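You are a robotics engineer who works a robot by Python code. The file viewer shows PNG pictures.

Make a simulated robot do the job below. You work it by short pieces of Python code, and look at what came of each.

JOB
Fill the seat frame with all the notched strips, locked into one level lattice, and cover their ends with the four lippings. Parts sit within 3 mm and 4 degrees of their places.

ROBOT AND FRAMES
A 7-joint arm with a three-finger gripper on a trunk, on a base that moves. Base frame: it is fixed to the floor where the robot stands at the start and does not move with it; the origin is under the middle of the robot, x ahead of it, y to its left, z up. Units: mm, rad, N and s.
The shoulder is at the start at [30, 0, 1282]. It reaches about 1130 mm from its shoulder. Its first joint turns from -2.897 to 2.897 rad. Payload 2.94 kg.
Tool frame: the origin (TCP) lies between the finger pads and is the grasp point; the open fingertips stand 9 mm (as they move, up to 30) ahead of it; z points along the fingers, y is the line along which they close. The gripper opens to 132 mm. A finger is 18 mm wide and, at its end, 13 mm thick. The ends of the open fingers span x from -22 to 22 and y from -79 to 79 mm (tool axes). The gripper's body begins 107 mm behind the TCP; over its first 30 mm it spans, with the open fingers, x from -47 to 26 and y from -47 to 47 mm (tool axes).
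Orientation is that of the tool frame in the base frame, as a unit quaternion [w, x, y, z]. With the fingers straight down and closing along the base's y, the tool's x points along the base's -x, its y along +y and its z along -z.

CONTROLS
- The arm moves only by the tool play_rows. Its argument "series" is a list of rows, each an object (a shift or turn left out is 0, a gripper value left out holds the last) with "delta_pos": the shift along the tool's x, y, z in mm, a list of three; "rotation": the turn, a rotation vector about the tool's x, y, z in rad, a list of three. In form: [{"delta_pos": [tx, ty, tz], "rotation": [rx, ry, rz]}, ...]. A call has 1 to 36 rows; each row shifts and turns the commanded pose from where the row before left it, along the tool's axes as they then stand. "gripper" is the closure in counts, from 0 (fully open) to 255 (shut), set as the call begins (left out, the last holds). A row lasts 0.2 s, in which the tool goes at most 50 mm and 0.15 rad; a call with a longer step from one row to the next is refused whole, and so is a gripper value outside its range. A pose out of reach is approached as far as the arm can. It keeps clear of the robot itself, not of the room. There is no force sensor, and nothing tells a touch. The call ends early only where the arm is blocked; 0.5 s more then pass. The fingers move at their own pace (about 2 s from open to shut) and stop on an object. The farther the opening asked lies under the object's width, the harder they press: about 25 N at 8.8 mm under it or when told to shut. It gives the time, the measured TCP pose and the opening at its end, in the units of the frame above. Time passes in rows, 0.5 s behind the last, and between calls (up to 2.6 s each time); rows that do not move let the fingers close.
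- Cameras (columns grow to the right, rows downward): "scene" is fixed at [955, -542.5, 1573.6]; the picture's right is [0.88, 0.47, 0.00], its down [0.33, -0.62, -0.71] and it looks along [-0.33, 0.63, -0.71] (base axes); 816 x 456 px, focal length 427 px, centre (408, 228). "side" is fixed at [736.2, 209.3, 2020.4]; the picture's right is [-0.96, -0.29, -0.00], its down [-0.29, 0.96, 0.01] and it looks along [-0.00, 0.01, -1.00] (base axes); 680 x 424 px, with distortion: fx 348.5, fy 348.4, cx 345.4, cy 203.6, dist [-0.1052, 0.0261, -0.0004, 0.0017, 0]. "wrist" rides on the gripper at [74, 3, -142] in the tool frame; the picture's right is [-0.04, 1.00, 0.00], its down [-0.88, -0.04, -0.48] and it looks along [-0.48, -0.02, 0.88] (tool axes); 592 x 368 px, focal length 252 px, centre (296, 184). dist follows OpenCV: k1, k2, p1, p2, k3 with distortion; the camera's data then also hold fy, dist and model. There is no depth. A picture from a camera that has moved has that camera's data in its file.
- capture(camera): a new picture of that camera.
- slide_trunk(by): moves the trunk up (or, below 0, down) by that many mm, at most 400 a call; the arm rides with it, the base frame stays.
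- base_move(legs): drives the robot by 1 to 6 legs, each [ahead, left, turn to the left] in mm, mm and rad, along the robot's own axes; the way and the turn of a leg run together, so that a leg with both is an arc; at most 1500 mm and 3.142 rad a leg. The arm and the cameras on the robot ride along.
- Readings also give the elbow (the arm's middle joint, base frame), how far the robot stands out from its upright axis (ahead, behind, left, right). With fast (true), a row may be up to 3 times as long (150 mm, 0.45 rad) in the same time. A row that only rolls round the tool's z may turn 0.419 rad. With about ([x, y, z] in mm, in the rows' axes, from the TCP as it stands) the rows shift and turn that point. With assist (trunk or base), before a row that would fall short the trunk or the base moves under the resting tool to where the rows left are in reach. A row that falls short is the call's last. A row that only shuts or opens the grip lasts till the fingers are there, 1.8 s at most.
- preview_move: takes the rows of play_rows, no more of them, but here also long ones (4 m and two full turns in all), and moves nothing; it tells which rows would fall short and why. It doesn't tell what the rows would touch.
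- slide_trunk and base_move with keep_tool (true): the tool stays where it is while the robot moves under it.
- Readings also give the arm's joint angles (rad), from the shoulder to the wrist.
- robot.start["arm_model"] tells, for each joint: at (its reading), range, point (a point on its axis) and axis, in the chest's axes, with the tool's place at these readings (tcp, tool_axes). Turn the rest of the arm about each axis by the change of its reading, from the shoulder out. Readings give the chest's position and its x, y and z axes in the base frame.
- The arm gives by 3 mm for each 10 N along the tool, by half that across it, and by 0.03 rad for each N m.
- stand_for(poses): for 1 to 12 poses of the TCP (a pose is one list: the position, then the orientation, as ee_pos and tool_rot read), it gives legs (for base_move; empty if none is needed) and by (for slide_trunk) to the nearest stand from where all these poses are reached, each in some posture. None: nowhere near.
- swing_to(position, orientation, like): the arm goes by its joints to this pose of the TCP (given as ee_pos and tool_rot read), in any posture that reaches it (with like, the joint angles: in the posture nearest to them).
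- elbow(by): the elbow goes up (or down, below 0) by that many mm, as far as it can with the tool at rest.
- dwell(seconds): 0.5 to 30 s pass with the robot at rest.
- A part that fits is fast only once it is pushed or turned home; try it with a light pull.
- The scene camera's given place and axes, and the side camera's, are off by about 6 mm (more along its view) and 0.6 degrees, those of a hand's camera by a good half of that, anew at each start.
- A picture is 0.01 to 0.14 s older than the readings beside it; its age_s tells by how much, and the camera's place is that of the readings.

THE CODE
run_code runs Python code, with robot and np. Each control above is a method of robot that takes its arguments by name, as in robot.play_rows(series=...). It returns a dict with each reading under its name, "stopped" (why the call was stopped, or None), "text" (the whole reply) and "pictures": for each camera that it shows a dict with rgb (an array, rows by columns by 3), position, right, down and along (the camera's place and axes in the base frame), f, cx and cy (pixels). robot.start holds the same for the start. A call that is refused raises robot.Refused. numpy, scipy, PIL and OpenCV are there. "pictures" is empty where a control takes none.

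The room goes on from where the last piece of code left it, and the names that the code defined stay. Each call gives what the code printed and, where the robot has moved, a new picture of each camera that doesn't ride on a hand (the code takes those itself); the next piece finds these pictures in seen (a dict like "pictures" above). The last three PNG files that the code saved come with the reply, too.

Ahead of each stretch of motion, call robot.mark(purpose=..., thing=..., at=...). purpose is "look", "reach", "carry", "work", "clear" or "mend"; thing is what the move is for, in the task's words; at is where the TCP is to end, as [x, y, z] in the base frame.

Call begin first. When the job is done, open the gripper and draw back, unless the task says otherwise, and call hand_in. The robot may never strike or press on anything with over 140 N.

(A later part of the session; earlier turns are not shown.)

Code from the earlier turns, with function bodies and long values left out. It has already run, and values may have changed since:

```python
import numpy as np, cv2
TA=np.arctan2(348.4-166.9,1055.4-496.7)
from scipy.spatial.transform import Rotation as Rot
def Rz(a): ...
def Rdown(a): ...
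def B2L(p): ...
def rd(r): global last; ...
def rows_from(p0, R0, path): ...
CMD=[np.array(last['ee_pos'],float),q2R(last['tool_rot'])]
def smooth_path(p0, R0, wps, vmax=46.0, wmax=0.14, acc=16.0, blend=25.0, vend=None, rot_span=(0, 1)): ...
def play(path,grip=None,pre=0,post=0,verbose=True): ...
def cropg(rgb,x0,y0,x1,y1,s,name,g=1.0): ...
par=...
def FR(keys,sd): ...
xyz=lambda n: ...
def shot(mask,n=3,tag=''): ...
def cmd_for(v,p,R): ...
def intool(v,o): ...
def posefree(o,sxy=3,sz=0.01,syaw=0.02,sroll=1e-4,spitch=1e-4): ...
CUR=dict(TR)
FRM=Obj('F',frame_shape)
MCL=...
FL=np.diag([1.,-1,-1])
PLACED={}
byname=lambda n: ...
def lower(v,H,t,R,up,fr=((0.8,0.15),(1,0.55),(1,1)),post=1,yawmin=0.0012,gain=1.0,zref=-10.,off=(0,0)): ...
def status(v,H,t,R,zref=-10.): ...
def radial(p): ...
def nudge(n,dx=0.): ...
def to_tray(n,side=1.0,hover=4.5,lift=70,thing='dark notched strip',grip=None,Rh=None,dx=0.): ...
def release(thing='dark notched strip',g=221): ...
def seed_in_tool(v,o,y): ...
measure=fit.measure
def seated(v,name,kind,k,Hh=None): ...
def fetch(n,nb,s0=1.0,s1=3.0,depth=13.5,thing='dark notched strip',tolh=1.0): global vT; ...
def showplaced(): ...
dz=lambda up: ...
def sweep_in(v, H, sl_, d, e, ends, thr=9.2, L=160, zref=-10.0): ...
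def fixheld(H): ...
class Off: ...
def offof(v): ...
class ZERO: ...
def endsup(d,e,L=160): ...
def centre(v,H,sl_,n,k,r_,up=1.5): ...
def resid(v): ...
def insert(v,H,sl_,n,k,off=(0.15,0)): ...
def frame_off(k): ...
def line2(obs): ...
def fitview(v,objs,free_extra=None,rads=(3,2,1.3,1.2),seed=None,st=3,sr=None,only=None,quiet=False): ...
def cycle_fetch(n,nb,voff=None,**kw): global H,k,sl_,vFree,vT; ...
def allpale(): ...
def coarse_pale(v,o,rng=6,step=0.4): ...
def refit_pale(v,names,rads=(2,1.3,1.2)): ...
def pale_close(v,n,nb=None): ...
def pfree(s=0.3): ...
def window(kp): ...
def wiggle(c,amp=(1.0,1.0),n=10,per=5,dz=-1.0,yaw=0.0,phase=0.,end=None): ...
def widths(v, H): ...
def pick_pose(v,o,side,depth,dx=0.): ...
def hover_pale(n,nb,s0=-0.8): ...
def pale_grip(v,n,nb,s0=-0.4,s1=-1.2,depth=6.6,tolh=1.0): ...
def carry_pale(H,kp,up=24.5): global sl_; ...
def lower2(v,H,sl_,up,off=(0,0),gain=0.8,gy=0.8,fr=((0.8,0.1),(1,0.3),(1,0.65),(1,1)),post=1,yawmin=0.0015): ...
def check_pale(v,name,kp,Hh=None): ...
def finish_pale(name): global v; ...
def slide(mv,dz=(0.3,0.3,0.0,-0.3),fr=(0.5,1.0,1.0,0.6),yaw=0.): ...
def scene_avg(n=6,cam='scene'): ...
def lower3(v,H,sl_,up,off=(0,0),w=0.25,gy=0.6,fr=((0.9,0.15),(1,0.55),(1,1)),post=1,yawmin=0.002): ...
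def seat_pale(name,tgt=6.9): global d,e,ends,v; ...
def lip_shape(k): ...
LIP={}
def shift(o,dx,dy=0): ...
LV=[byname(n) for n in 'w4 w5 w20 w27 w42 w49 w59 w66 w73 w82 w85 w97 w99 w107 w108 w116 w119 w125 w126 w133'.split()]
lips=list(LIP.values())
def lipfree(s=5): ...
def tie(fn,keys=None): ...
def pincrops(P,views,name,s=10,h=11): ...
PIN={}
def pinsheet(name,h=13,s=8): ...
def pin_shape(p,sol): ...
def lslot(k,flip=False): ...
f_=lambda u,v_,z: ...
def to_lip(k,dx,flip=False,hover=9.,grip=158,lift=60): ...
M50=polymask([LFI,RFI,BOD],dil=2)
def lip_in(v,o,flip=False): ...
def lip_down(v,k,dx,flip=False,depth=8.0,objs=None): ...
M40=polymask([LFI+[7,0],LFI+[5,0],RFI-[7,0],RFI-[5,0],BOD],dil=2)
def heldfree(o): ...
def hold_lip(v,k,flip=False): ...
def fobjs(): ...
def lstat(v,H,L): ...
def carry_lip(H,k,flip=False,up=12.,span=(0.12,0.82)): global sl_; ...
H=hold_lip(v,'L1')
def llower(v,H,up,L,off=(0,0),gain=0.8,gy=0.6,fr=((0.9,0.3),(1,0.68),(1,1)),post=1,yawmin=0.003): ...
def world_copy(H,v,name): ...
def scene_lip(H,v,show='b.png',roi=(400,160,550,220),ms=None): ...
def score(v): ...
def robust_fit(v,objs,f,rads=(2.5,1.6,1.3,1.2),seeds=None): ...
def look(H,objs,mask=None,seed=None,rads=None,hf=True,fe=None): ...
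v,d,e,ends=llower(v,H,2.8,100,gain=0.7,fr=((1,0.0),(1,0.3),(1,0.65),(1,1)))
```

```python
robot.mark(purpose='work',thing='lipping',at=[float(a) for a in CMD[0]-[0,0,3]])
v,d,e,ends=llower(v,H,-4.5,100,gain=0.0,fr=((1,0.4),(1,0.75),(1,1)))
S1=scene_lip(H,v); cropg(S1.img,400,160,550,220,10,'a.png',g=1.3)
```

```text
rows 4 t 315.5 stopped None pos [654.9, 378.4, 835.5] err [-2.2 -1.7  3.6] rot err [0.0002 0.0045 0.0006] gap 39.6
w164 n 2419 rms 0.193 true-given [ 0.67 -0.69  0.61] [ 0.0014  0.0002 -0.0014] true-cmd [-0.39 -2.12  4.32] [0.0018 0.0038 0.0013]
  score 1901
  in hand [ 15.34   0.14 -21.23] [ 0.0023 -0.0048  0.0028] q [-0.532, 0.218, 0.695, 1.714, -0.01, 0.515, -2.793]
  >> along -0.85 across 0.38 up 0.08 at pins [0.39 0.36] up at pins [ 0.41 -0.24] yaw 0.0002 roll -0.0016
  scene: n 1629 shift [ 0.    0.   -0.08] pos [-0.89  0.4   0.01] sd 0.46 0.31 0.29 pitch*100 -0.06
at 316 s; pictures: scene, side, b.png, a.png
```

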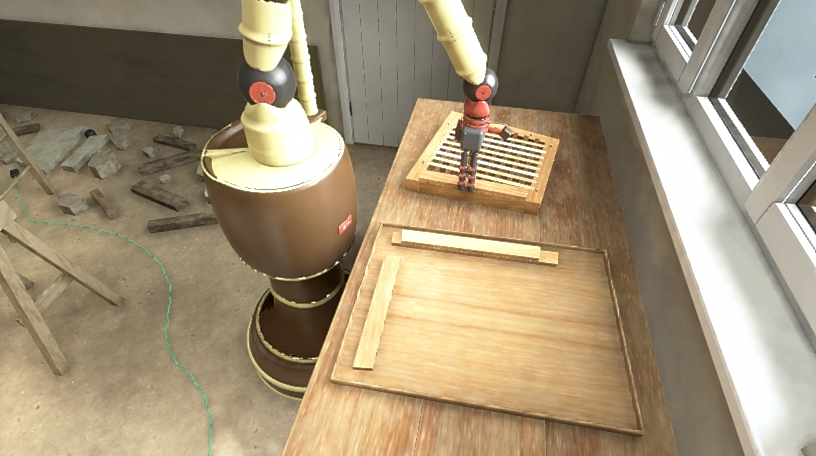

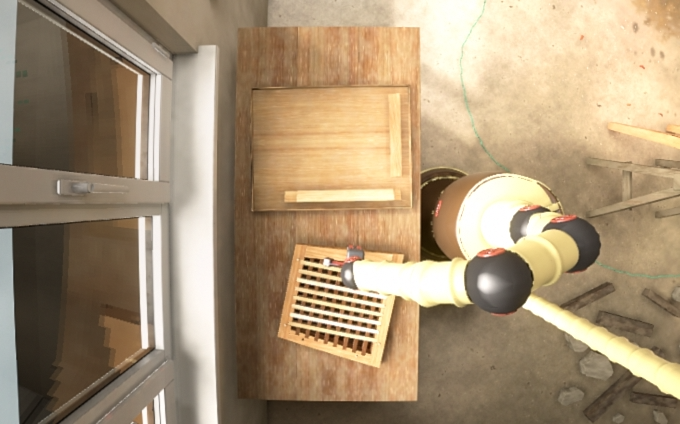

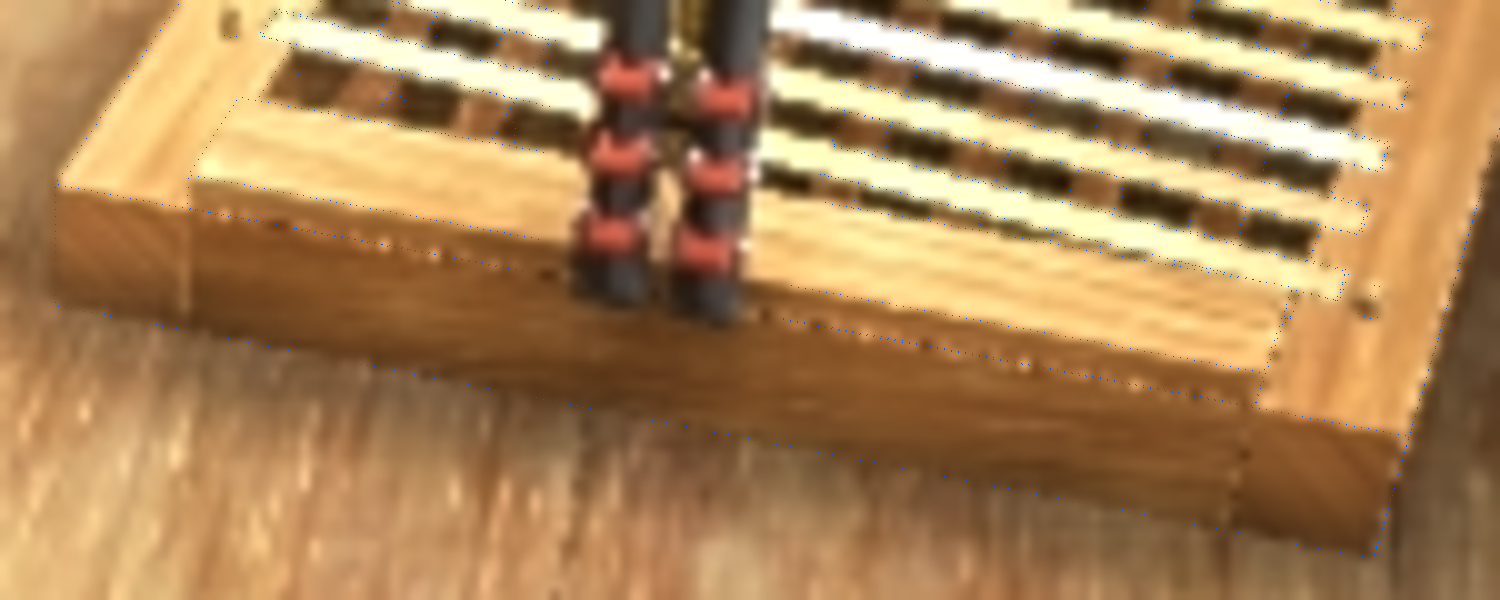

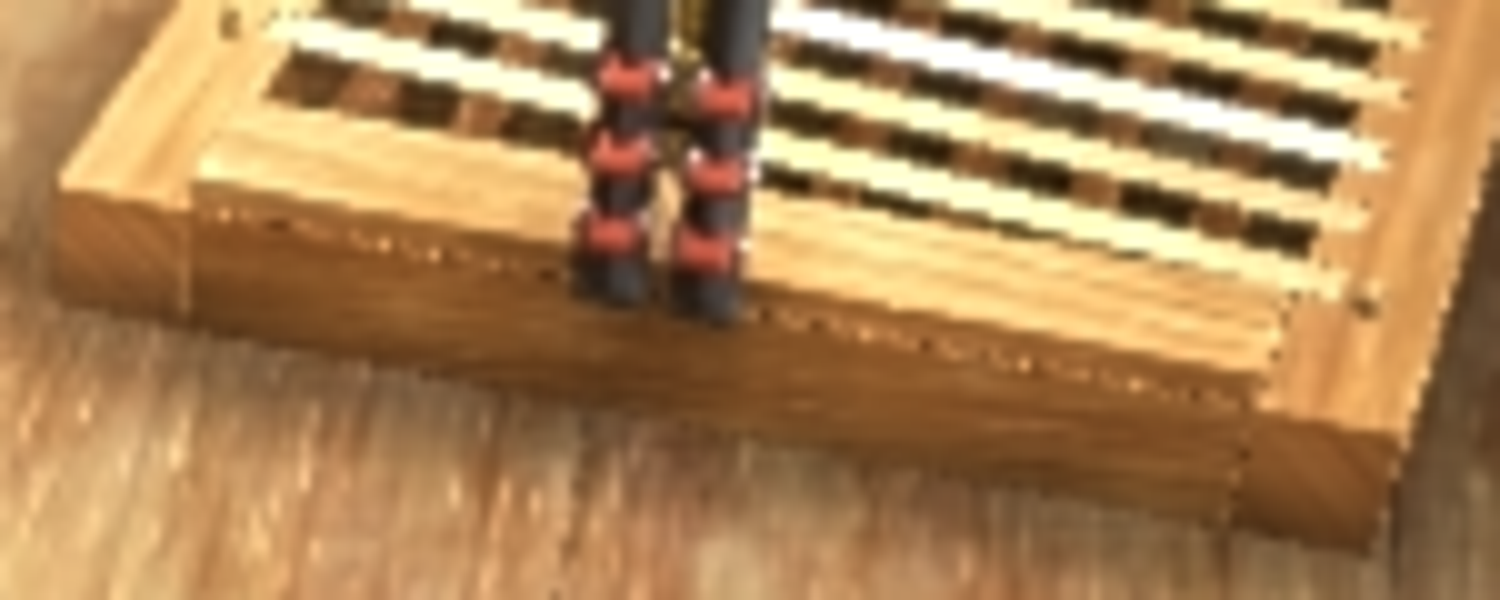

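```python
p0,R0=CMD[0].copy(),CMD[1].copy()
play([(p0+[0,0,z],R0) for z in (-3,-5,-5,0,4.5,7.0)],post=1)
v=look(H,fobjs(),M40); d,e,ends=lstat(v,H,100)
S1=scene_lip(H,v,show=None); cropg(S1.img,400,160,550,220,10,'a.png',g=1.3)
```

```text
rows 7 t 317.2 stopped None pos [655.6, 377.8, 839.5] err [-1.5 -2.3  0.6] rot err [0.0002 0.0045 0.0006] gap 39.6
w165 n 2436 rms 0.194 true-given [1.18 0.17 0.8 ] [ 0.0006 -0.0007  0.0011] true-cmd [-0.32 -2.11  1.75] [0.0019 0.0037 0.0009]
  score 1896
  in hand [ 15.34   0.15 -21.23] [ 0.0026 -0.006   0.0028] q [-0.532, 0.208, 0.691, 1.721, -0.01, 0.524, -2.793]
  >> along -0.77 across 0.38 up 4.52 at pins [0.39 0.37] up at pins [4.97 4.07] yaw 0.0001 roll -0.0015
  scene: n 1445 shift [-0.64  0.01  0.1 ] pos [-1.47  0.41  4.62] sd 0.55 0.31 0.29 pitch*100 -0.32
at 317 s; pictures: scene, side, a.png
```

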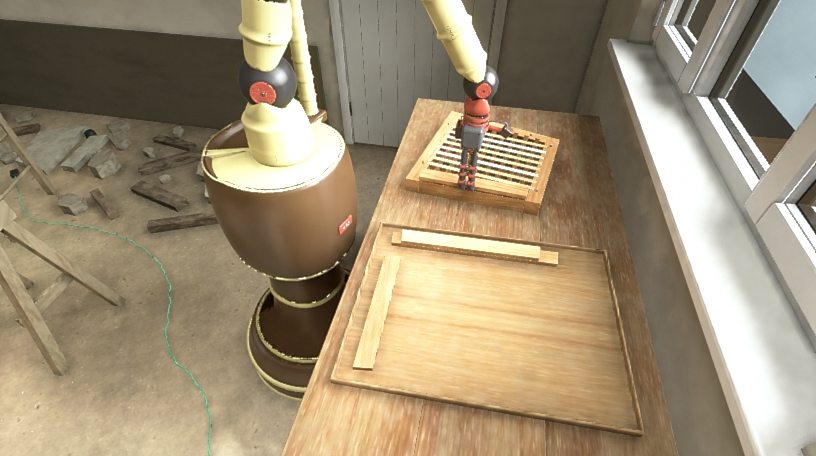

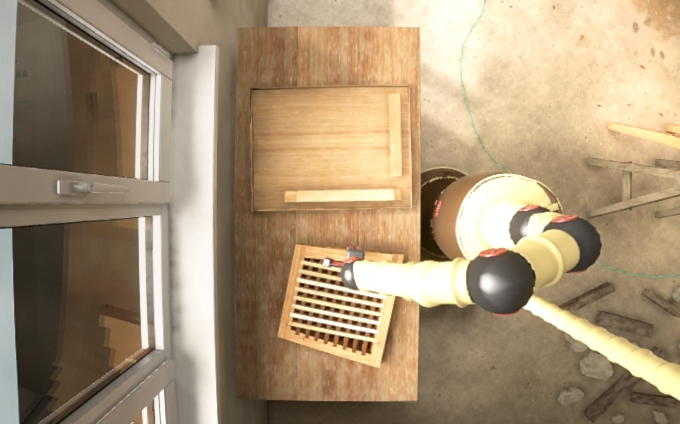

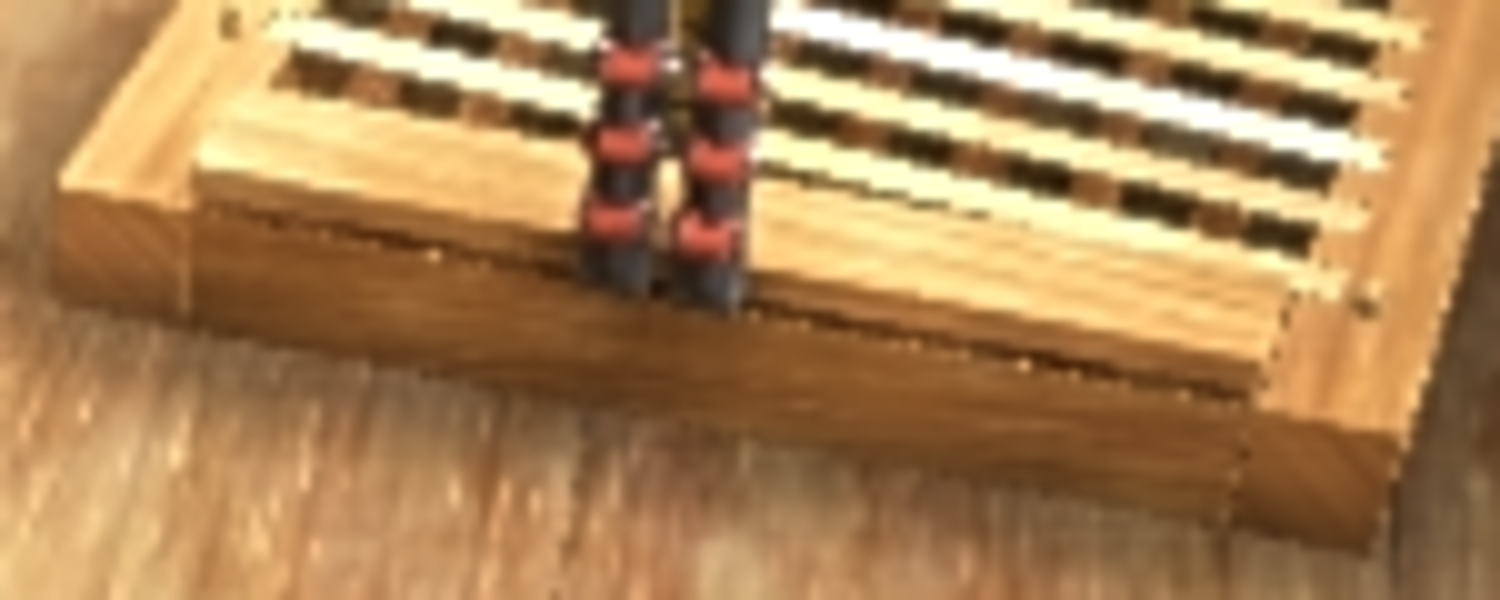

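```python
v,d,e,ends=llower(v,H,-1.0,100,gain=0.7,fr=((1,0.5),(1,1)))
def finish_lip(k,flip=False):
    global v
    release('lipping',g=158)
    v=look(None,fobjs()+[place_lip(k,H,v)],M50,fe=lfree(k)); rep_lip(k)
def place_lip(k,H,v):
    t,R=FRM.pose(Dflt(par)); a,B=H.pose(Dflt(par),v); q=R.T@(a-t); yw=Rot.from_matrix(R.T@B).as_euler('ZYX')[0]
    o=Obj('in'+k,H.shape,parent=FRM); n=o.name
    par.update({n+'.x':q[0],n+'.y':q[1],n+'.z':12.,n+'.yaw':yw,n+'.roll':0.,n+'.pitch':0.}); LPL[k]=o; return o
LPL={}
def lfree(k): return posefree(LPL[k],0.7,0.01,0.003)
def rep_lip(k):
    t,R=lslot(k); a,B=LPL[k].pose(Dflt(par)); yw=Rot.from_matrix(R.T@B).as_euler('ZYX')[0]; yw=(yw+np.pi/2)%np.pi-np.pi/2
    print('  lipping',k,(R.T@(a-t)).round(2),'yaw %.4f'%yw)
if d[2]<0.8:
    finish_lip('L1')
    overlay(par,v,fobjs()+[LPL['L1']],'a.png',s=2,gamma=1.5); S=scene_avg(); cropg(S,400,160,550,220,10,'b.png',g=1.3)
```

```text
rows 3 t 318.0 stopped None pos [655.9, 378.4, 835.2] err [-1.8 -1.5  1.8] rot err [0.0002 0.0045 0.0006] gap 39.6
w166 n 2381 rms 0.191 true-given [-0.65  0.84  0.92] [-0.0001  0.0016 -0.0007] true-cmd [-0.4  -1.87  2.74] [0.0002 0.0051 0.0009]
  score 1866
  in hand [ 15.34   0.15 -21.22] [ 0.0025 -0.0051  0.0028] q [-0.532, 0.218, 0.693, 1.714, -0.012, 0.517, -2.791]
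  >> along -0.33 across 0.32 up -0.03 at pins [0.32 0.32] up at pins [ 0.16 -0.22] yaw 0.0000 roll -0.0028
rows 1 t 319.0 stopped None pos [655.8, 378.8, 834.3] err [-1.9 -1.1  0.9] rot err [0.0002 0.0045 0.0006] gap 50.3
w167 n 2418 rms 0.171 true-given [ 0.77 -0.14  1.04] [-0.0023  0.0006  0.0009] true-cmd [-0.26 -0.8   1.87] [0.0008 0.0047 0.0019]
  score 1908
  lipping L1 [-0.13  0.22 -0.  ] yaw 0.0009
at 319 s; pictures: scene, side, a.png, b.png
```

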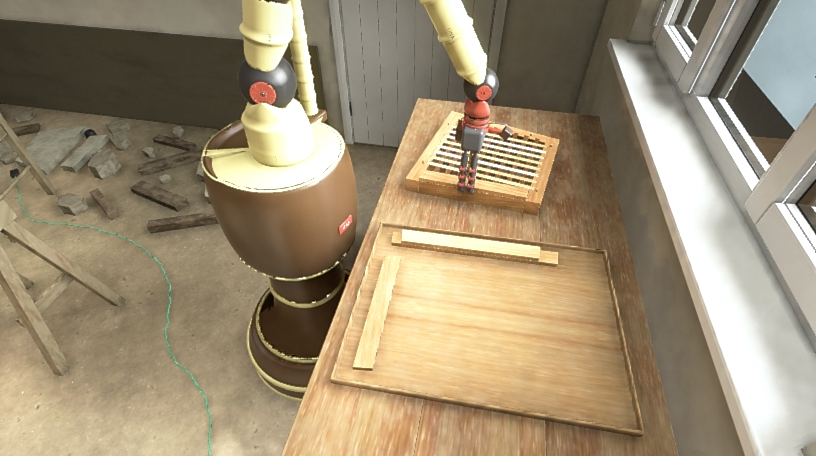

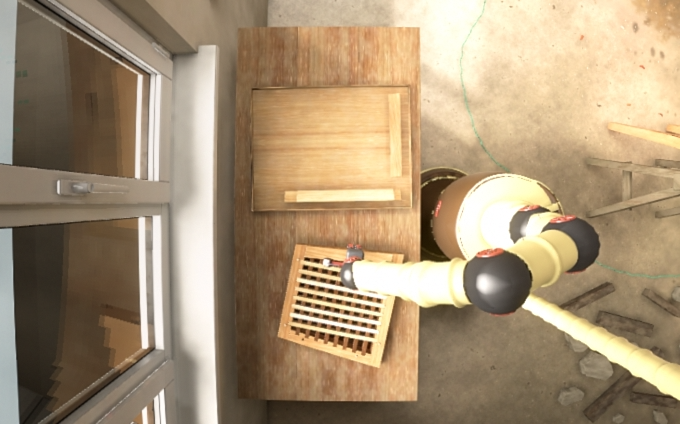

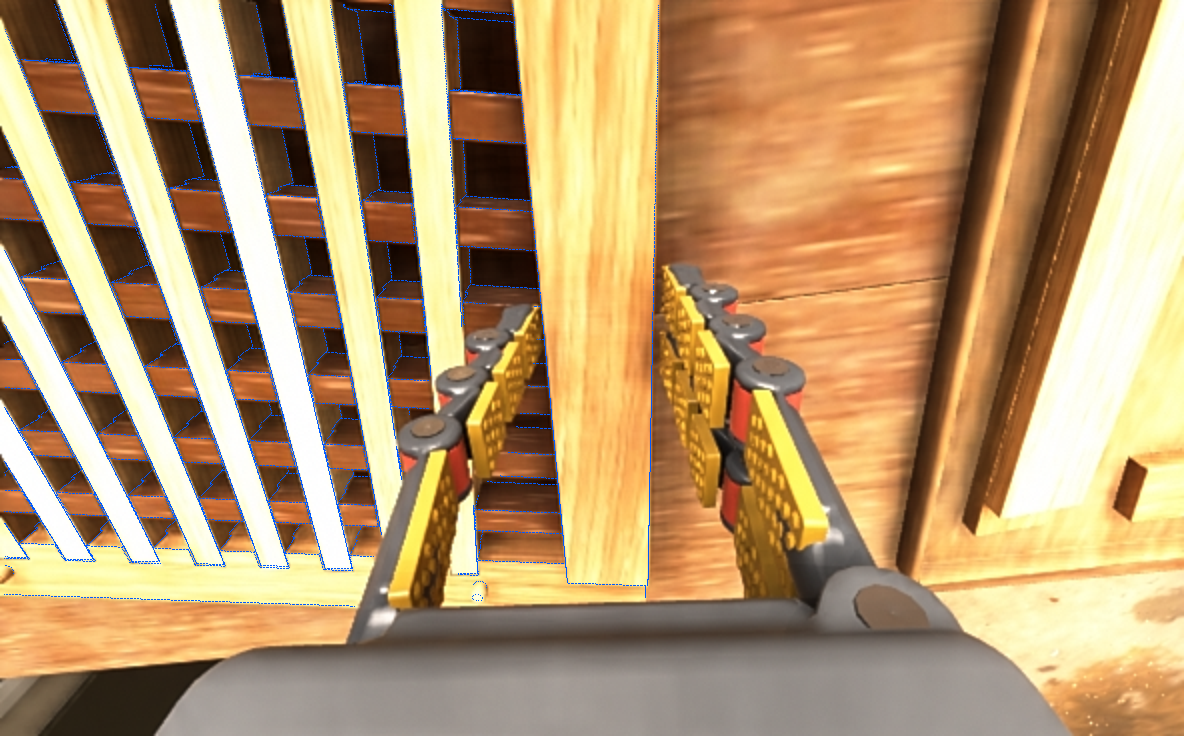

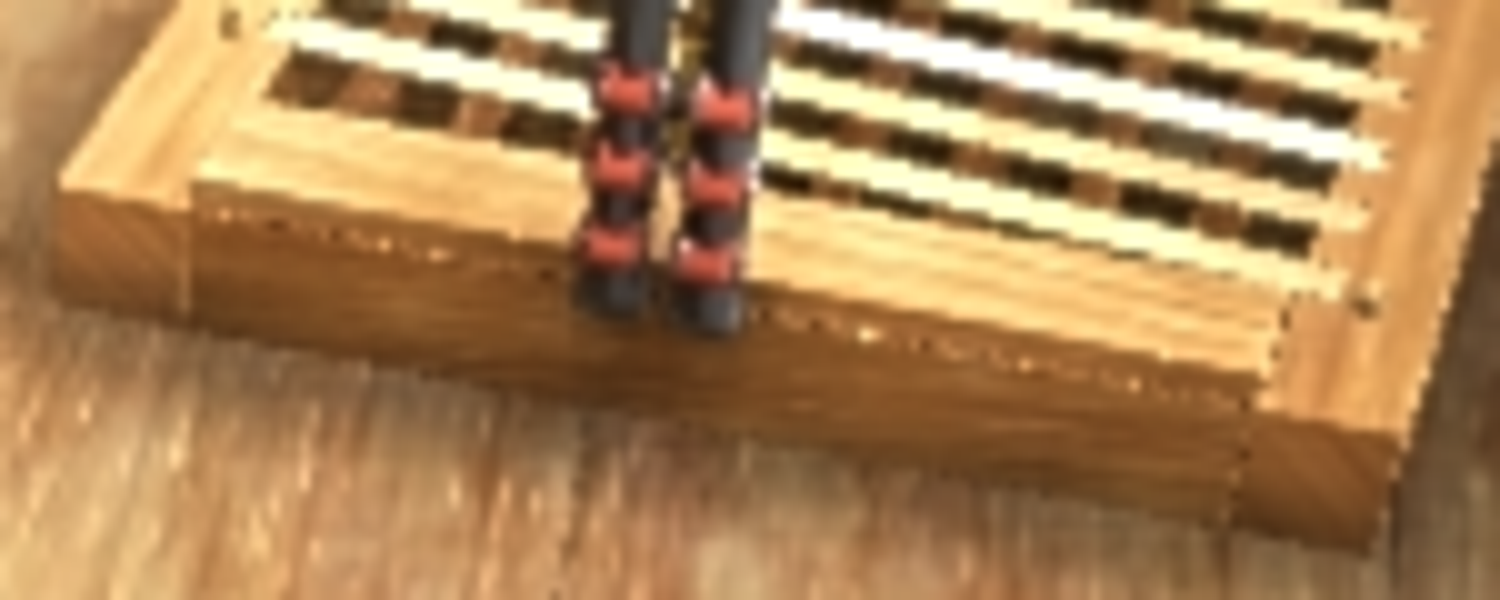

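```python
PLACED['L1']=LPL['L1']
for k in ('S-f','S-b'): PIN.pop(k)
# width as seen in hand with the true height
keep=dict(par); HV=[byname('w%d'%i) for i in (158,159,160,162,163,164,165,166)]
G=[]
for w in HV: G+=measure(Dflt(par),w,w.objs,rad=1.2,only=[H])
sd,k_,s=solve(par,G,{'L1W':(39.6,1),'HL1.y':(0.15,0.3),'HL1.yaw':(0.002,0.002),'HL1.pitch':(-0.005,0.003)},iters=3); print('W in hand',par['L1W'],sd['L1W'],par['HL1.pitch'],k_,s)
WH=par['L1W']; par.update(keep)
# tray heights
par['lT']=12.
for k,z in dict(LB=788.4,LF=776.4,L1=788.4,L2=776.4).items(): par['t'+k+'.z']=z
fr={}
for k,o in LIP.items(): fr.update(FR([o.name+'.x',o.name+'.y'],3)); fr.update(FR([o.name+'.yaw'],0.01)); fr.update({k+'W':(39.6,0.3),k+'L':(par[k+'L'],0.3)})
LV2=LV+[byname(n) for n in 'w134 w141 w142 w148 w149'.split()]
for rad in (2,1.4):
    G=[]
    for w in LV2: G+=measure(Dflt(par),w,[o for o in w.objs if o not in lips]+lips,rad=rad,only=lips)
    sd,k_,s=solve(par,G,fr,iters=2); print(k_,s)
for k,o in LIP.items(): print(k,B2L(o.pose(Dflt(par))[0]).round(2),'yaw %.4f'%(par[o.name+'.yaw']-TA),[ round(par[k+a],3) for a in ('L','W')])
vT=Off((0.3,-2.4,-0.3),(0.001,-0.001,0.0))
to_lip('L2',-14,hover=8)
v=look(None,list(CUR.values()),M50); print(lip_in(v,CUR['L2']))
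overlay(par,v,list(CUR.values()),'a.png',s=2,gamma=1.5)
```

```text
W in hand 39.46436414538466 0.017338434224354236 -0.005314264918859987 2214 0.19205462219702668
13932 0.44526916020955437
13845 0.3835881223661051
LB [764.91 -55.36 788.4 ] yaw 0.0086 [343.484, 39.488]
LF [775.  -54.8 776.4] yaw 0.0072 [415.389, 39.412]
L1 [ 583.43 -275.32  788.4 ] yaw -1.5685 [300.983, 39.411]
L2 [ 581.9  -270.58  776.4 ] yaw -1.5698 [301.962, 39.601]
rows 21 t 324.1 stopped None pos [631.0, -65.2, 816.1] err [-1.4 -3.4  0.4] rot err [-0.0011  0.003   0.0031] gap 50.0
w168 n 664 rms 0.259 true-given [-0.58 -1.58  1.27] [-0.0008 -0.003  -0.0036] true-cmd [-0.92 -4.88  1.85] [-0.0005 -0.0032  0.002 ]
  score 478
(array([ 11.94108695,   1.83367556, -41.17522338]), array([-0.00198028,  0.0020637 , -0.00167554]))
at 324 s; pictures: scene, side, a.png
```

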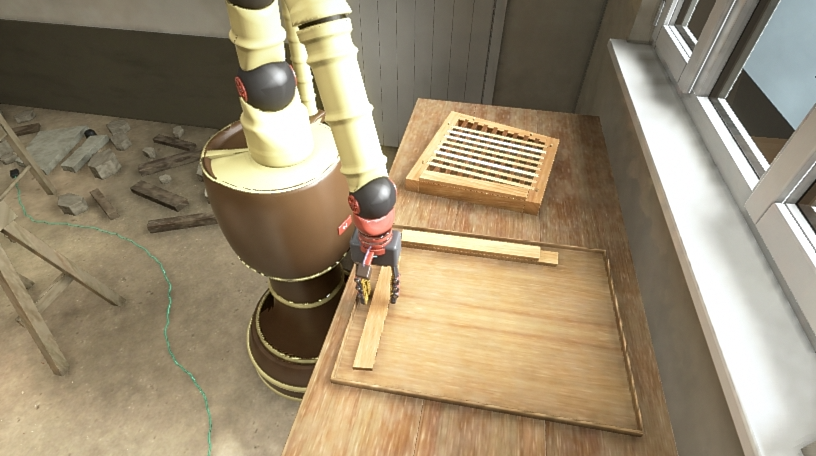

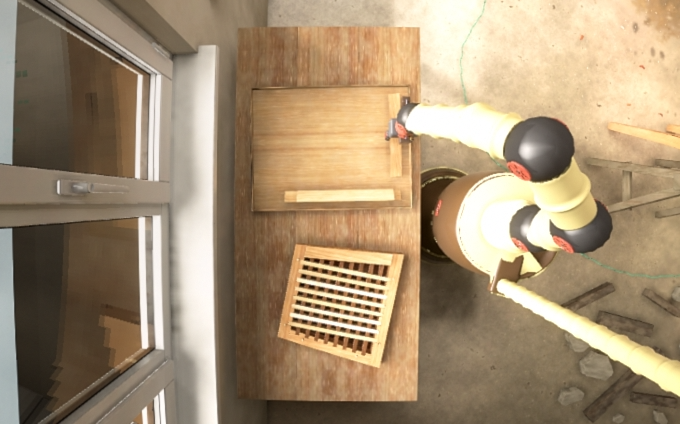

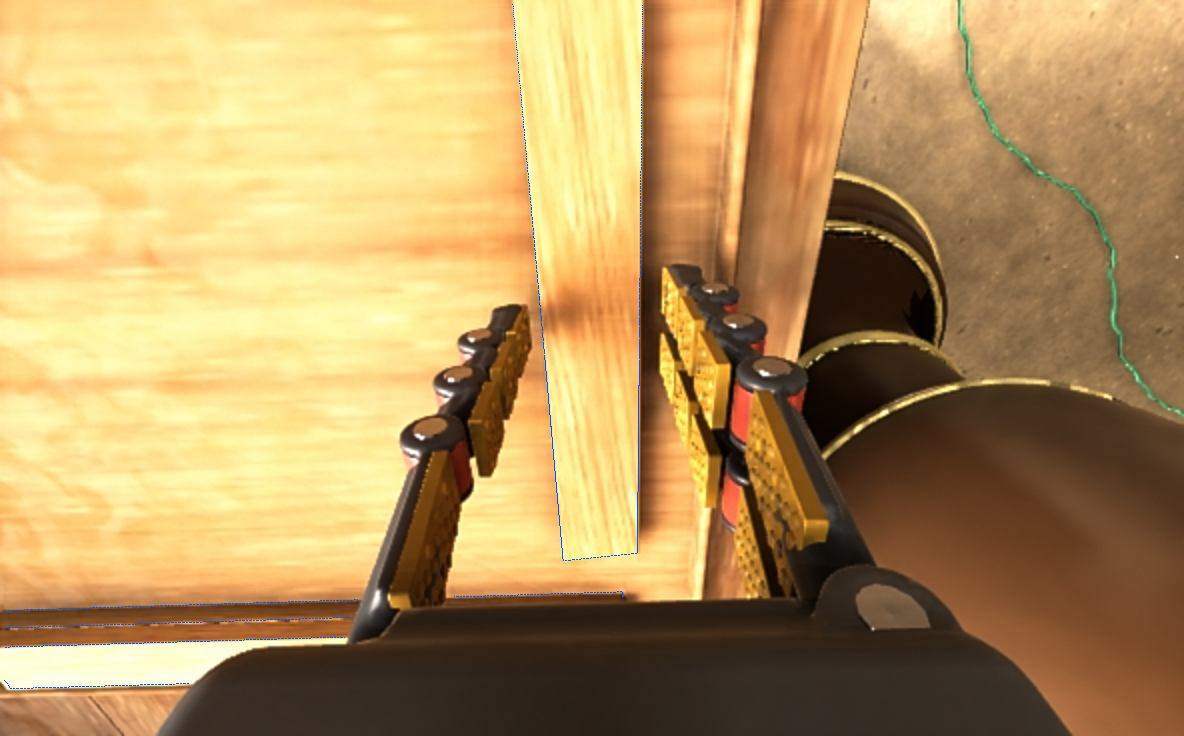

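```python
TIPL=32.5
for k in LIP: par[k+'W']=WH
par['L2L']=301.0; o=nudge('L2'); shift(o,-0.5)
robust_fit(v,list(CUR.values()),posefree(o,1.5,0.01,0.005)); print(lip_in(v,o))
v,a,e=lip_down(v,'L2',-14,depth=8.3)
def lip_close(v,k,flip=False,extra=()):
    play([],grip=255,pre=1); assert 38<last['finger_gap']<41
    vp=v; v=shot(M40); objs=list(CUR.values())+list(extra)
    o=nudge(k); a,e=lip_in(vp,o,flip); t,R=o.pose(Dflt(par)); pt,Rt=vp.tool(Dflt(par)); dlt=(Rt@FL)@[0,0.2-a[1],0]*0.7
    par[o.name+'.x']+=dlt[0]; par[o.name+'.y']+=dlt[1]; objs=list(CUR.values())+list(extra)
    fitview(v,objs,posefree(o,1.5,0.01,0.01),seed=vp,rads=(3,2,1.3,1.2)); a,e=lip_in(v,o,flip); print('  gripped',a.round(2),e.round(4)); return v
if -26<a[2]<-22.3 and abs(a[1])<2.5:
    v=lip_close(v,'L2')
overlay(par,v,list(CUR.values()),'a.png',s=2,gamma=1.5)
```

```text
w168 n 663 rms 0.223 true-given [ 0.34 -1.03  0.8 ] [-0.0012 -0.0009  0.0009] true-cmd [ 0.   -4.33  1.37] [-0.0008 -0.0011  0.0065]
  score 507
(array([ 12.45247355,   1.82050466, -40.69068793]), array([-0.00090983,  0.00170155,  0.00043643]))
rows 4 t 325.1 stopped None pos [633.6, -61.1, 795.8] err [ 0.3 -1.  -3.4] rot err [0.0006 0.0018 0.0031] gap 50.0
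w169 n 589 rms 0.219 true-given [ 0.1  -1.5   1.85] [-0.0007 -0.0001  0.0024] true-cmd [ 1.52 -3.68 -0.81] [ 0.001  -0.      0.0063]
  score 452
  astride [ 13.99  -1.22 -22.02] [-0.0007 -0.0003  0.0009]
at 325 s; pictures: scene, side, a.png
```

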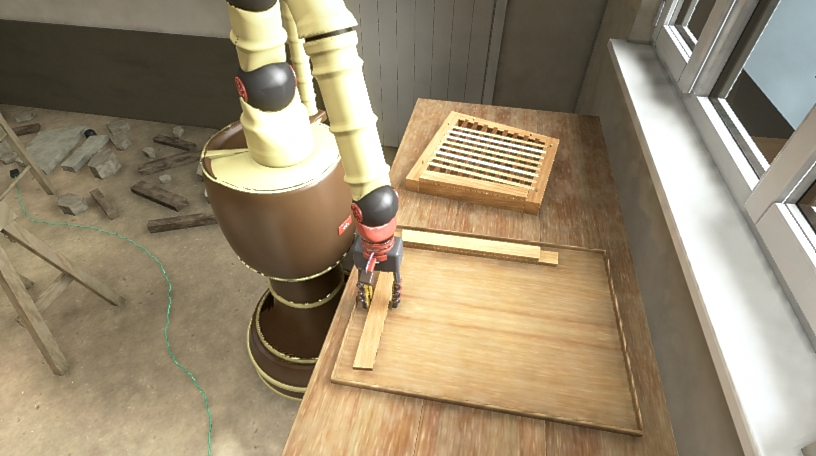

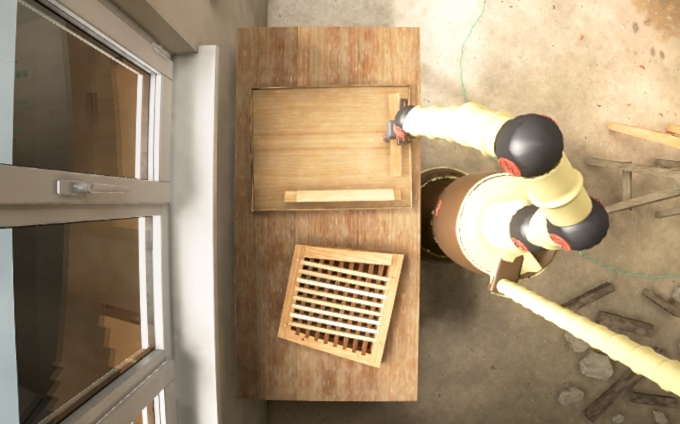

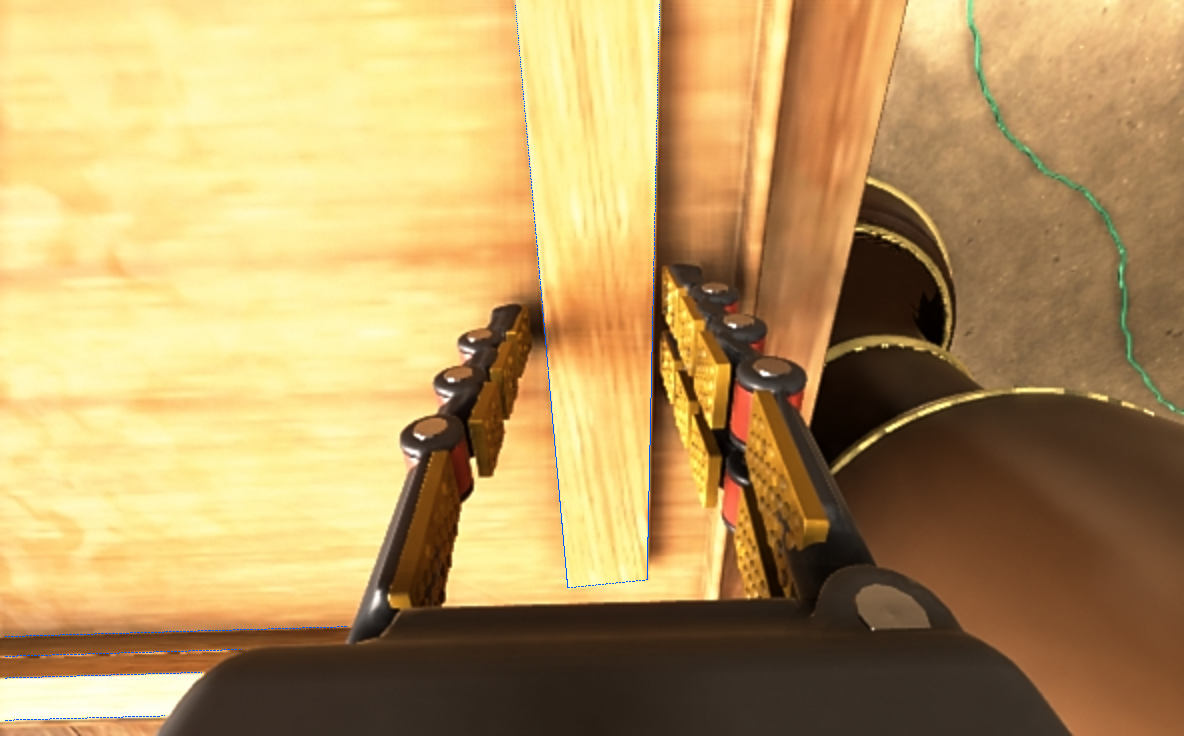

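```python
Rf=CMD[1]@FL
play([(CMD[0]+Rf@[0,-0.6,1.7],CMD[1])])
v=lip_close(v,'L2'); vg=v
H=hold_lip(v,'L2'); CUR.pop('L2'); assert -27.5<par['HL2.z']<-21
vF=Off((-0.6,-0.6,1.0),(0.001,0.001,0.0))
v=carry_lip(H,'L2'); d,e,ends=lstat(v,H,100)
overlay(par,v,fobjs()+[H],'a.png',s=2,gamma=1.5)
def zwidth(v,H,more=()):
    keep=dict(par); n=H.name; f=heldfree(H); f[n+'.x']=(f[n+'.x'][0],3); f[n+'.z']=(f[n+'.z'][0],3); f[n+'.pitch']=(f[n+'.pitch'][0]-0.002,0.002)
    for rad in (1.5,1.2):
        G=[]
        for w in (v,)+tuple(more): G+=measure(Dflt(par),w,w.objs,rad=rad,only=[H])
        sd,k,s=solve(par,G,f,iters=3)
    r=(par[n+'.x']-keep[n+'.x'],par[n+'.z']-keep[n+'.z'],par[n+'.pitch']); print('  by width: dx %.2f dz %.2f pitch %.4f'%r,'sd %.2f'%sd[n+'.z']); par.update(keep); return r
zwidth(v,H)
S1=scene_lip(H,v,roi=(430,95,580,175))
```

```text
rows 1 t 325.7 stopped None pos [632.8, -62.9, 799.0] err [ 0.1 -2.6 -1.9] rot err [-0.0011  0.003   0.0031] gap 50.0
rows 1 t 326.9 stopped None pos [633.0, -62.4, 798.5] err [ 0.3 -2.1 -2.4] rot err [0.0029 0.005  0.0043] gap 39.6
w170 n 528 rms 0.218 true-given [ 1.03 -0.93  1.93] [-0.001  -0.0002  0.0004] true-cmd [ 0.89 -3.38 -1.05] [0.0025 0.0019 0.0048]
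  gripped [ 14.15   0.24 -23.45] [-0.0003 -0.0024  0.0023]
rows 27 t 333.4 stopped None pos [625.3, 717.1, 849.9] err [-0.4 -2.6  0.5] rot err [ 0.0073  0.0046 -0.0002] gap 39.6
w171 n 2179 rms 0.199 true-given [-0.34 -0.33  0.68] [-0.      0.0006  0.0001] true-cmd [ 0.44 -1.33  1.01] [ 0.009   0.0029 -0.0003]
  score 1709
  in hand [ 14.15   0.11 -23.42] [-0.0004 -0.0028  0.0023] q [-0.974, 0.679, 0.443, 1.143, 0.007, 0.869, -2.157]
  >> along 0.98 across -0.58 up 12.01 at pins [-0.62 -0.53] up at pins [11.87 12.16] yaw -0.0004 roll 0.0080
  by width: dx 0.06 dz 0.61 pitch -0.0047 sd 0.21
  scene: n 2620 shift [ 0.57  0.02 -0.03] pos [ 1.56 -0.65 11.98] sd 0.44 0.30 0.23 pitch*100 0.14
at 333 s; pictures: scene, side, a.png, b.png
```

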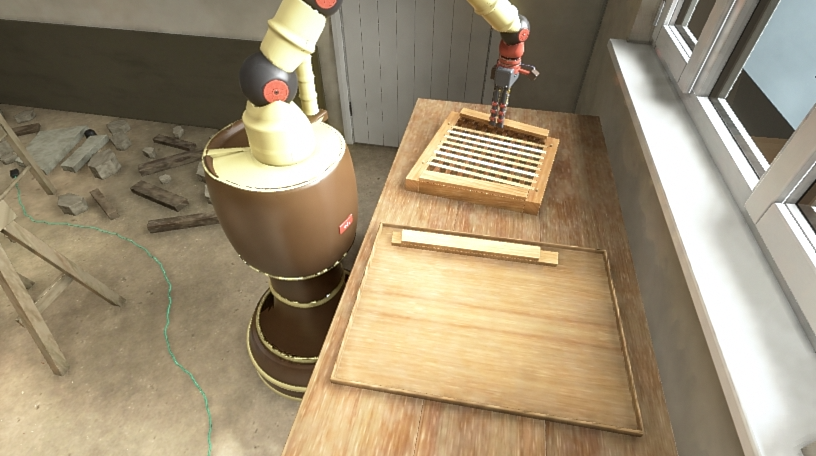

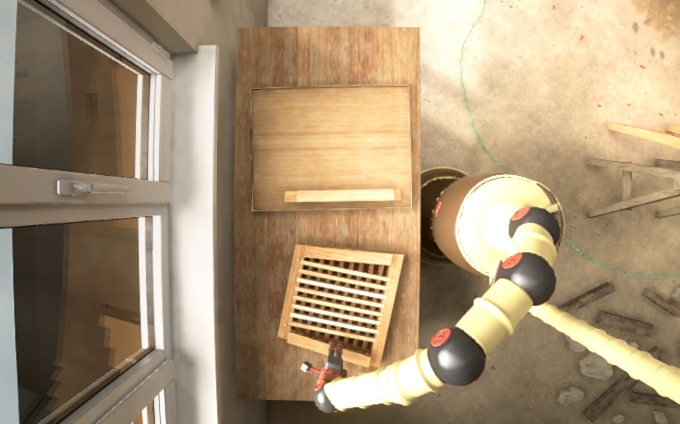

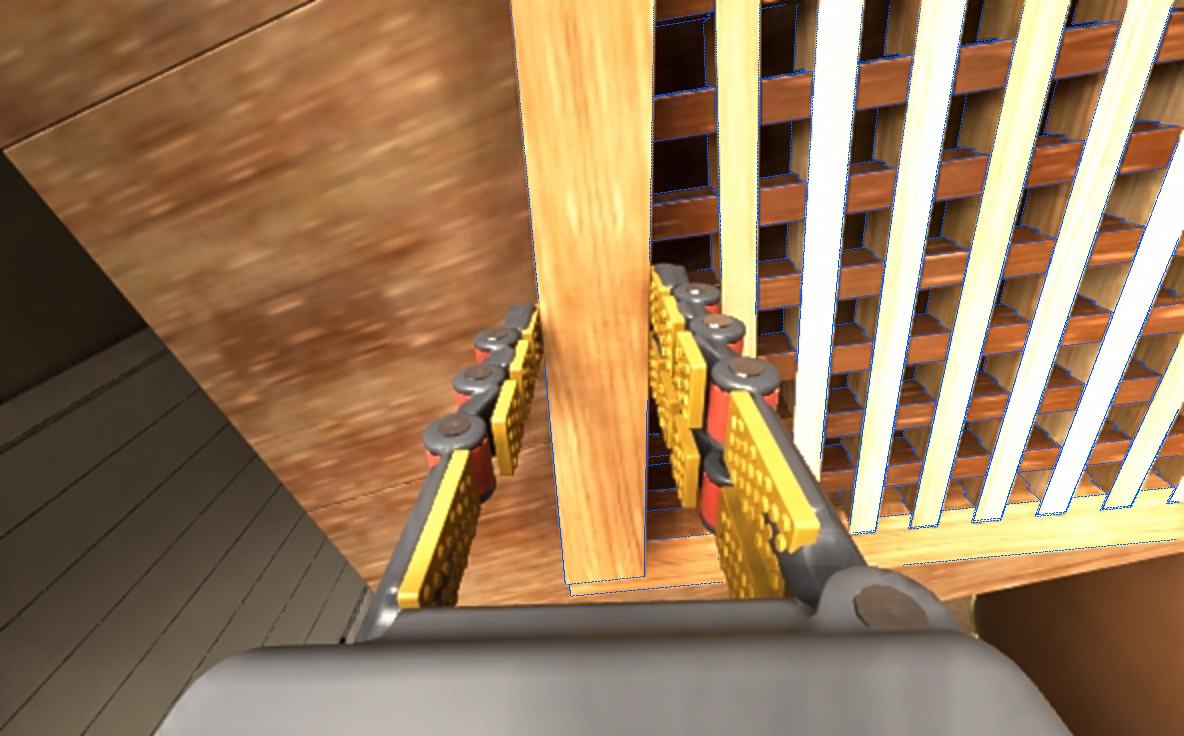

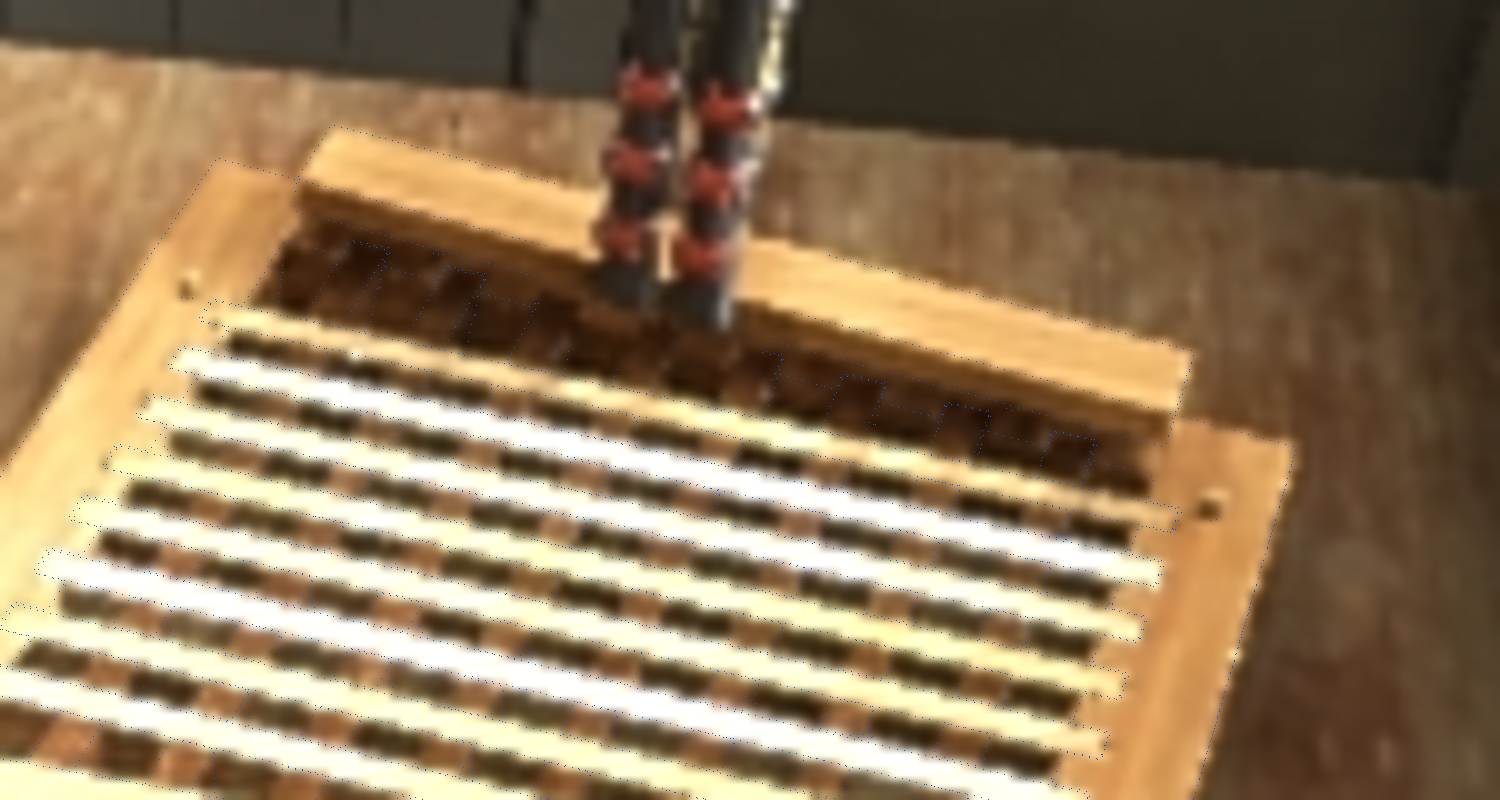

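```python
par['HL2.z']+=0.25; par['HL2.x']+=0.25; fixheld(H)
v,d,e,ends=llower(v,H,4.0,100,gain=0.6,fr=((1,0.25),(1,0.6),(1,1)))
if d[2]<5.6:
    v,d,e,ends=llower(v,H,-1.6,100,gain=0.5,fr=((1,0.55),(1,1)))
    S1=scene_lip(H,v,roi=(430,95,580,175))
```

```text
rows 4 t 334.2 stopped None pos [624.2, 718.5, 841.7] err [-0.8 -1.5  0.6] rot err [ 0.0073  0.0046 -0.0002] gap 39.6
w172 n 2165 rms 0.195 true-given [-0.68  0.38 -0.81] [-0.0009  0.0011 -0.0015] true-cmd [ 0.06 -1.41  2.16] [0.0076 0.0031 0.0004]
  score 1711
  in hand [ 14.4    0.1  -23.15] [-0.0002 -0.004   0.0023] q [-0.976, 0.686, 0.449, 1.141, 0.007, 0.859, -2.157]
  >> along 0.12 across -0.36 up 5.16 at pins [-0.32 -0.41] up at pins [5.1  5.21] yaw 0.0005 roll 0.0066
rows 3 t 334.9 stopped None pos [624.0, 718.9, 837.0] err [-0.9 -1.3  2.7] rot err [ 0.0053  0.0026 -0.0022] gap 39.6
w173 n 2115 rms 0.196 true-given [-0.26  0.32  0.46] [ 0.0017  0.0005 -0.0016] true-cmd [-0.2  -1.49  3.65] [ 0.0087  0.0022 -0.0007]
  score 1667
  in hand [ 14.4    0.1  -23.15] [-0.0001 -0.0046  0.0023] q [-0.976, 0.696, 0.449, 1.136, 0.005, 0.855, -2.154]
  >> along -0.17 across -0.24 up -0.09 at pins [-0.29 -0.18] up at pins [ 0.02 -0.19] yaw -0.0006 roll 0.0077
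  scene: n 2560 shift [ 0.58 -0.01 -0.4 ] pos [ 0.4  -0.33 -0.49] sd 1.16 0.30 0.24 pitch*100 -0.02
at 335 s; pictures: scene, side, b.png
```

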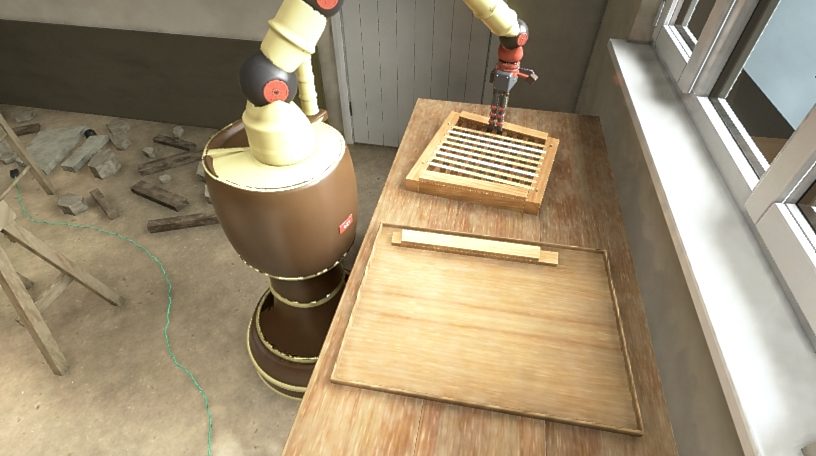

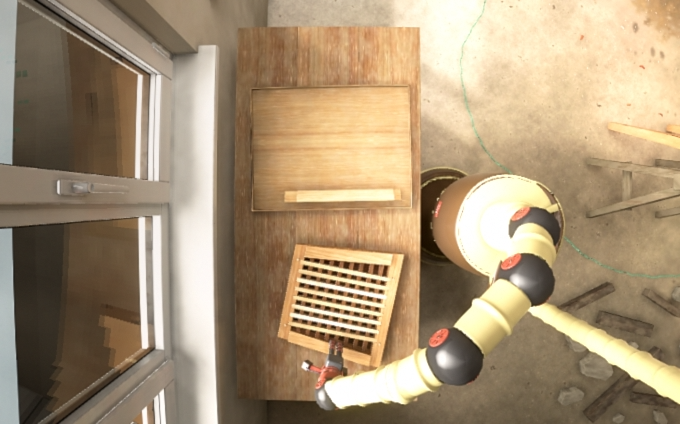

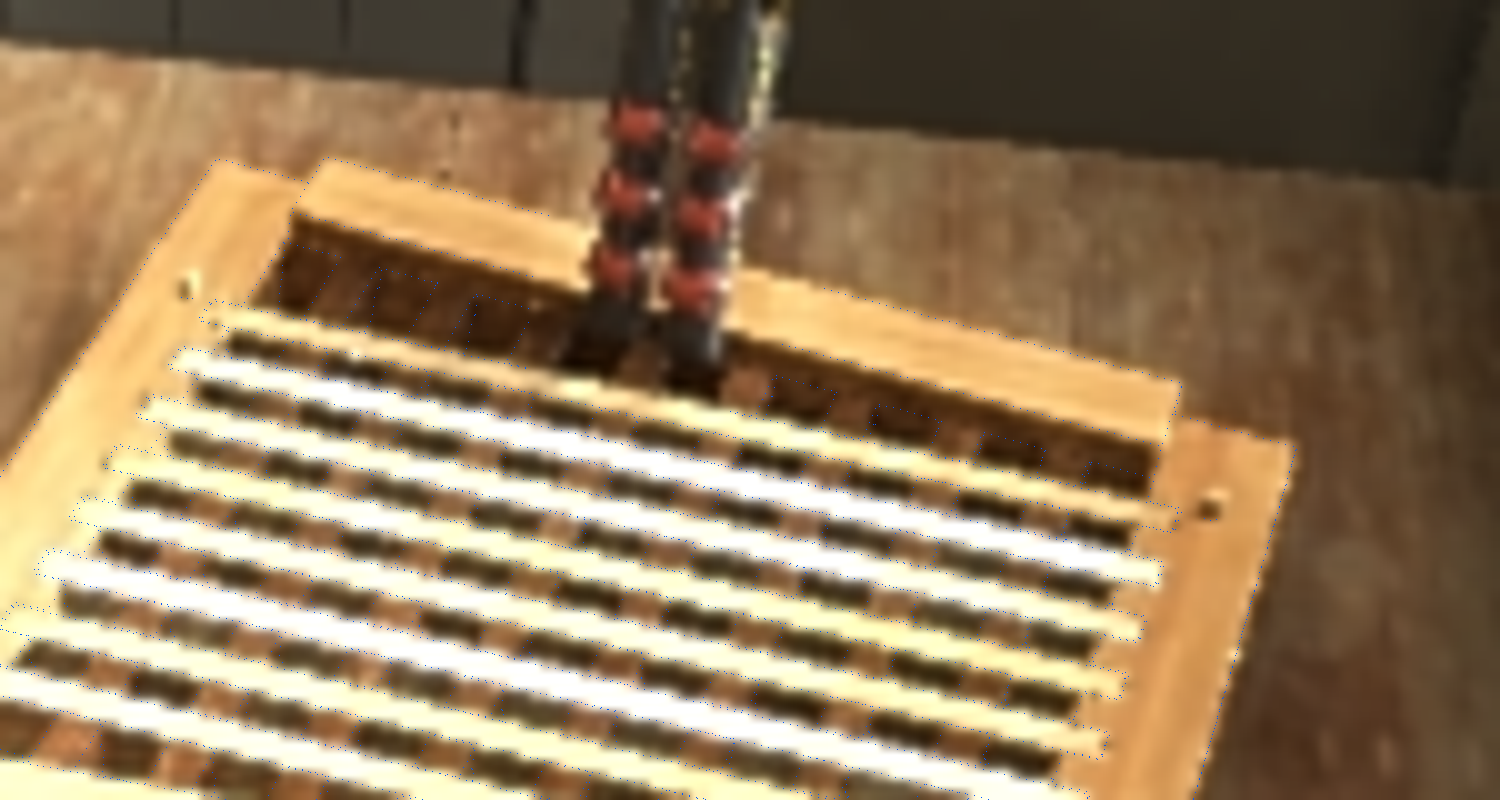

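```python
finish_lip('L2'); PLACED['L2']=LPL['L2']
for k in ('S+f','S+b'): PIN.pop(k)
vT=Off((0.0,-1.0,0.0),(0.002,0.0,0.0))
t,R=CUR['LB'].pose(Dflt(par)); yaw=par[CUR['LB'].name+'.yaw']+np.pi
p_,R_=cmd_for(vT,t+Rz(yaw)@[-33,0,0]+[0,0,40],Rdown(yaw)); p0=CMD[0].copy(); zc=895
path=smooth_path(CMD[0],CMD[1],([np.r_[p0[:2],zc],np.r_[p_[:2],zc-10],p_],R_),blend=[35,35],acc=14,vend=7,rot_span=(0.06,0.94))
rows=rows_from(CMD[0],CMD[1],path); print(len(rows),[round(r['rotation'][2],2) for r in rows],[int(p[2]) for p,_ in path]); print(robot.preview_move(series=rows)['text'][:200])
```

```text
rows 1 t 335.9 stopped None pos [624.3, 718.6, 835.4] err [-0.6 -1.6  1.1] rot err [ 0.0033  0.0046 -0.0022] gap 50.0
w174 n 2161 rms 0.179 true-given [ 0.18 -0.07 -0.1 ] [ 0.0018  0.0002 -0.0015] true-cmd [ 0.22 -1.37  1.49] [ 0.0059  0.0034 -0.0009]
  score 1725
  lipping L2 [ 0.34 -0.27  0.  ] yaw -0.0007
27 [0.0, 0.0, 0.06, 0.14, 0.14, 0.14, 0.14, 0.14, 0.14, 0.14, 0.14, 0.14, 0.14, 0.14, 0.14, 0.14, 0.14, 0.14, 0.14, 0.14, 0.14, 0.13, 0.11, 0.02, 0.0, 0.0, 0.0] [842, 859, 883, 894, 893, 893, 892, 892, 891, 891, 890, 890, 889, 889, 888, 888, 887, 887, 886, 886, 885, 883, 870, 853, 841, 832, 828]
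every row is in reach
at 336 s; pictures: scene, side
```

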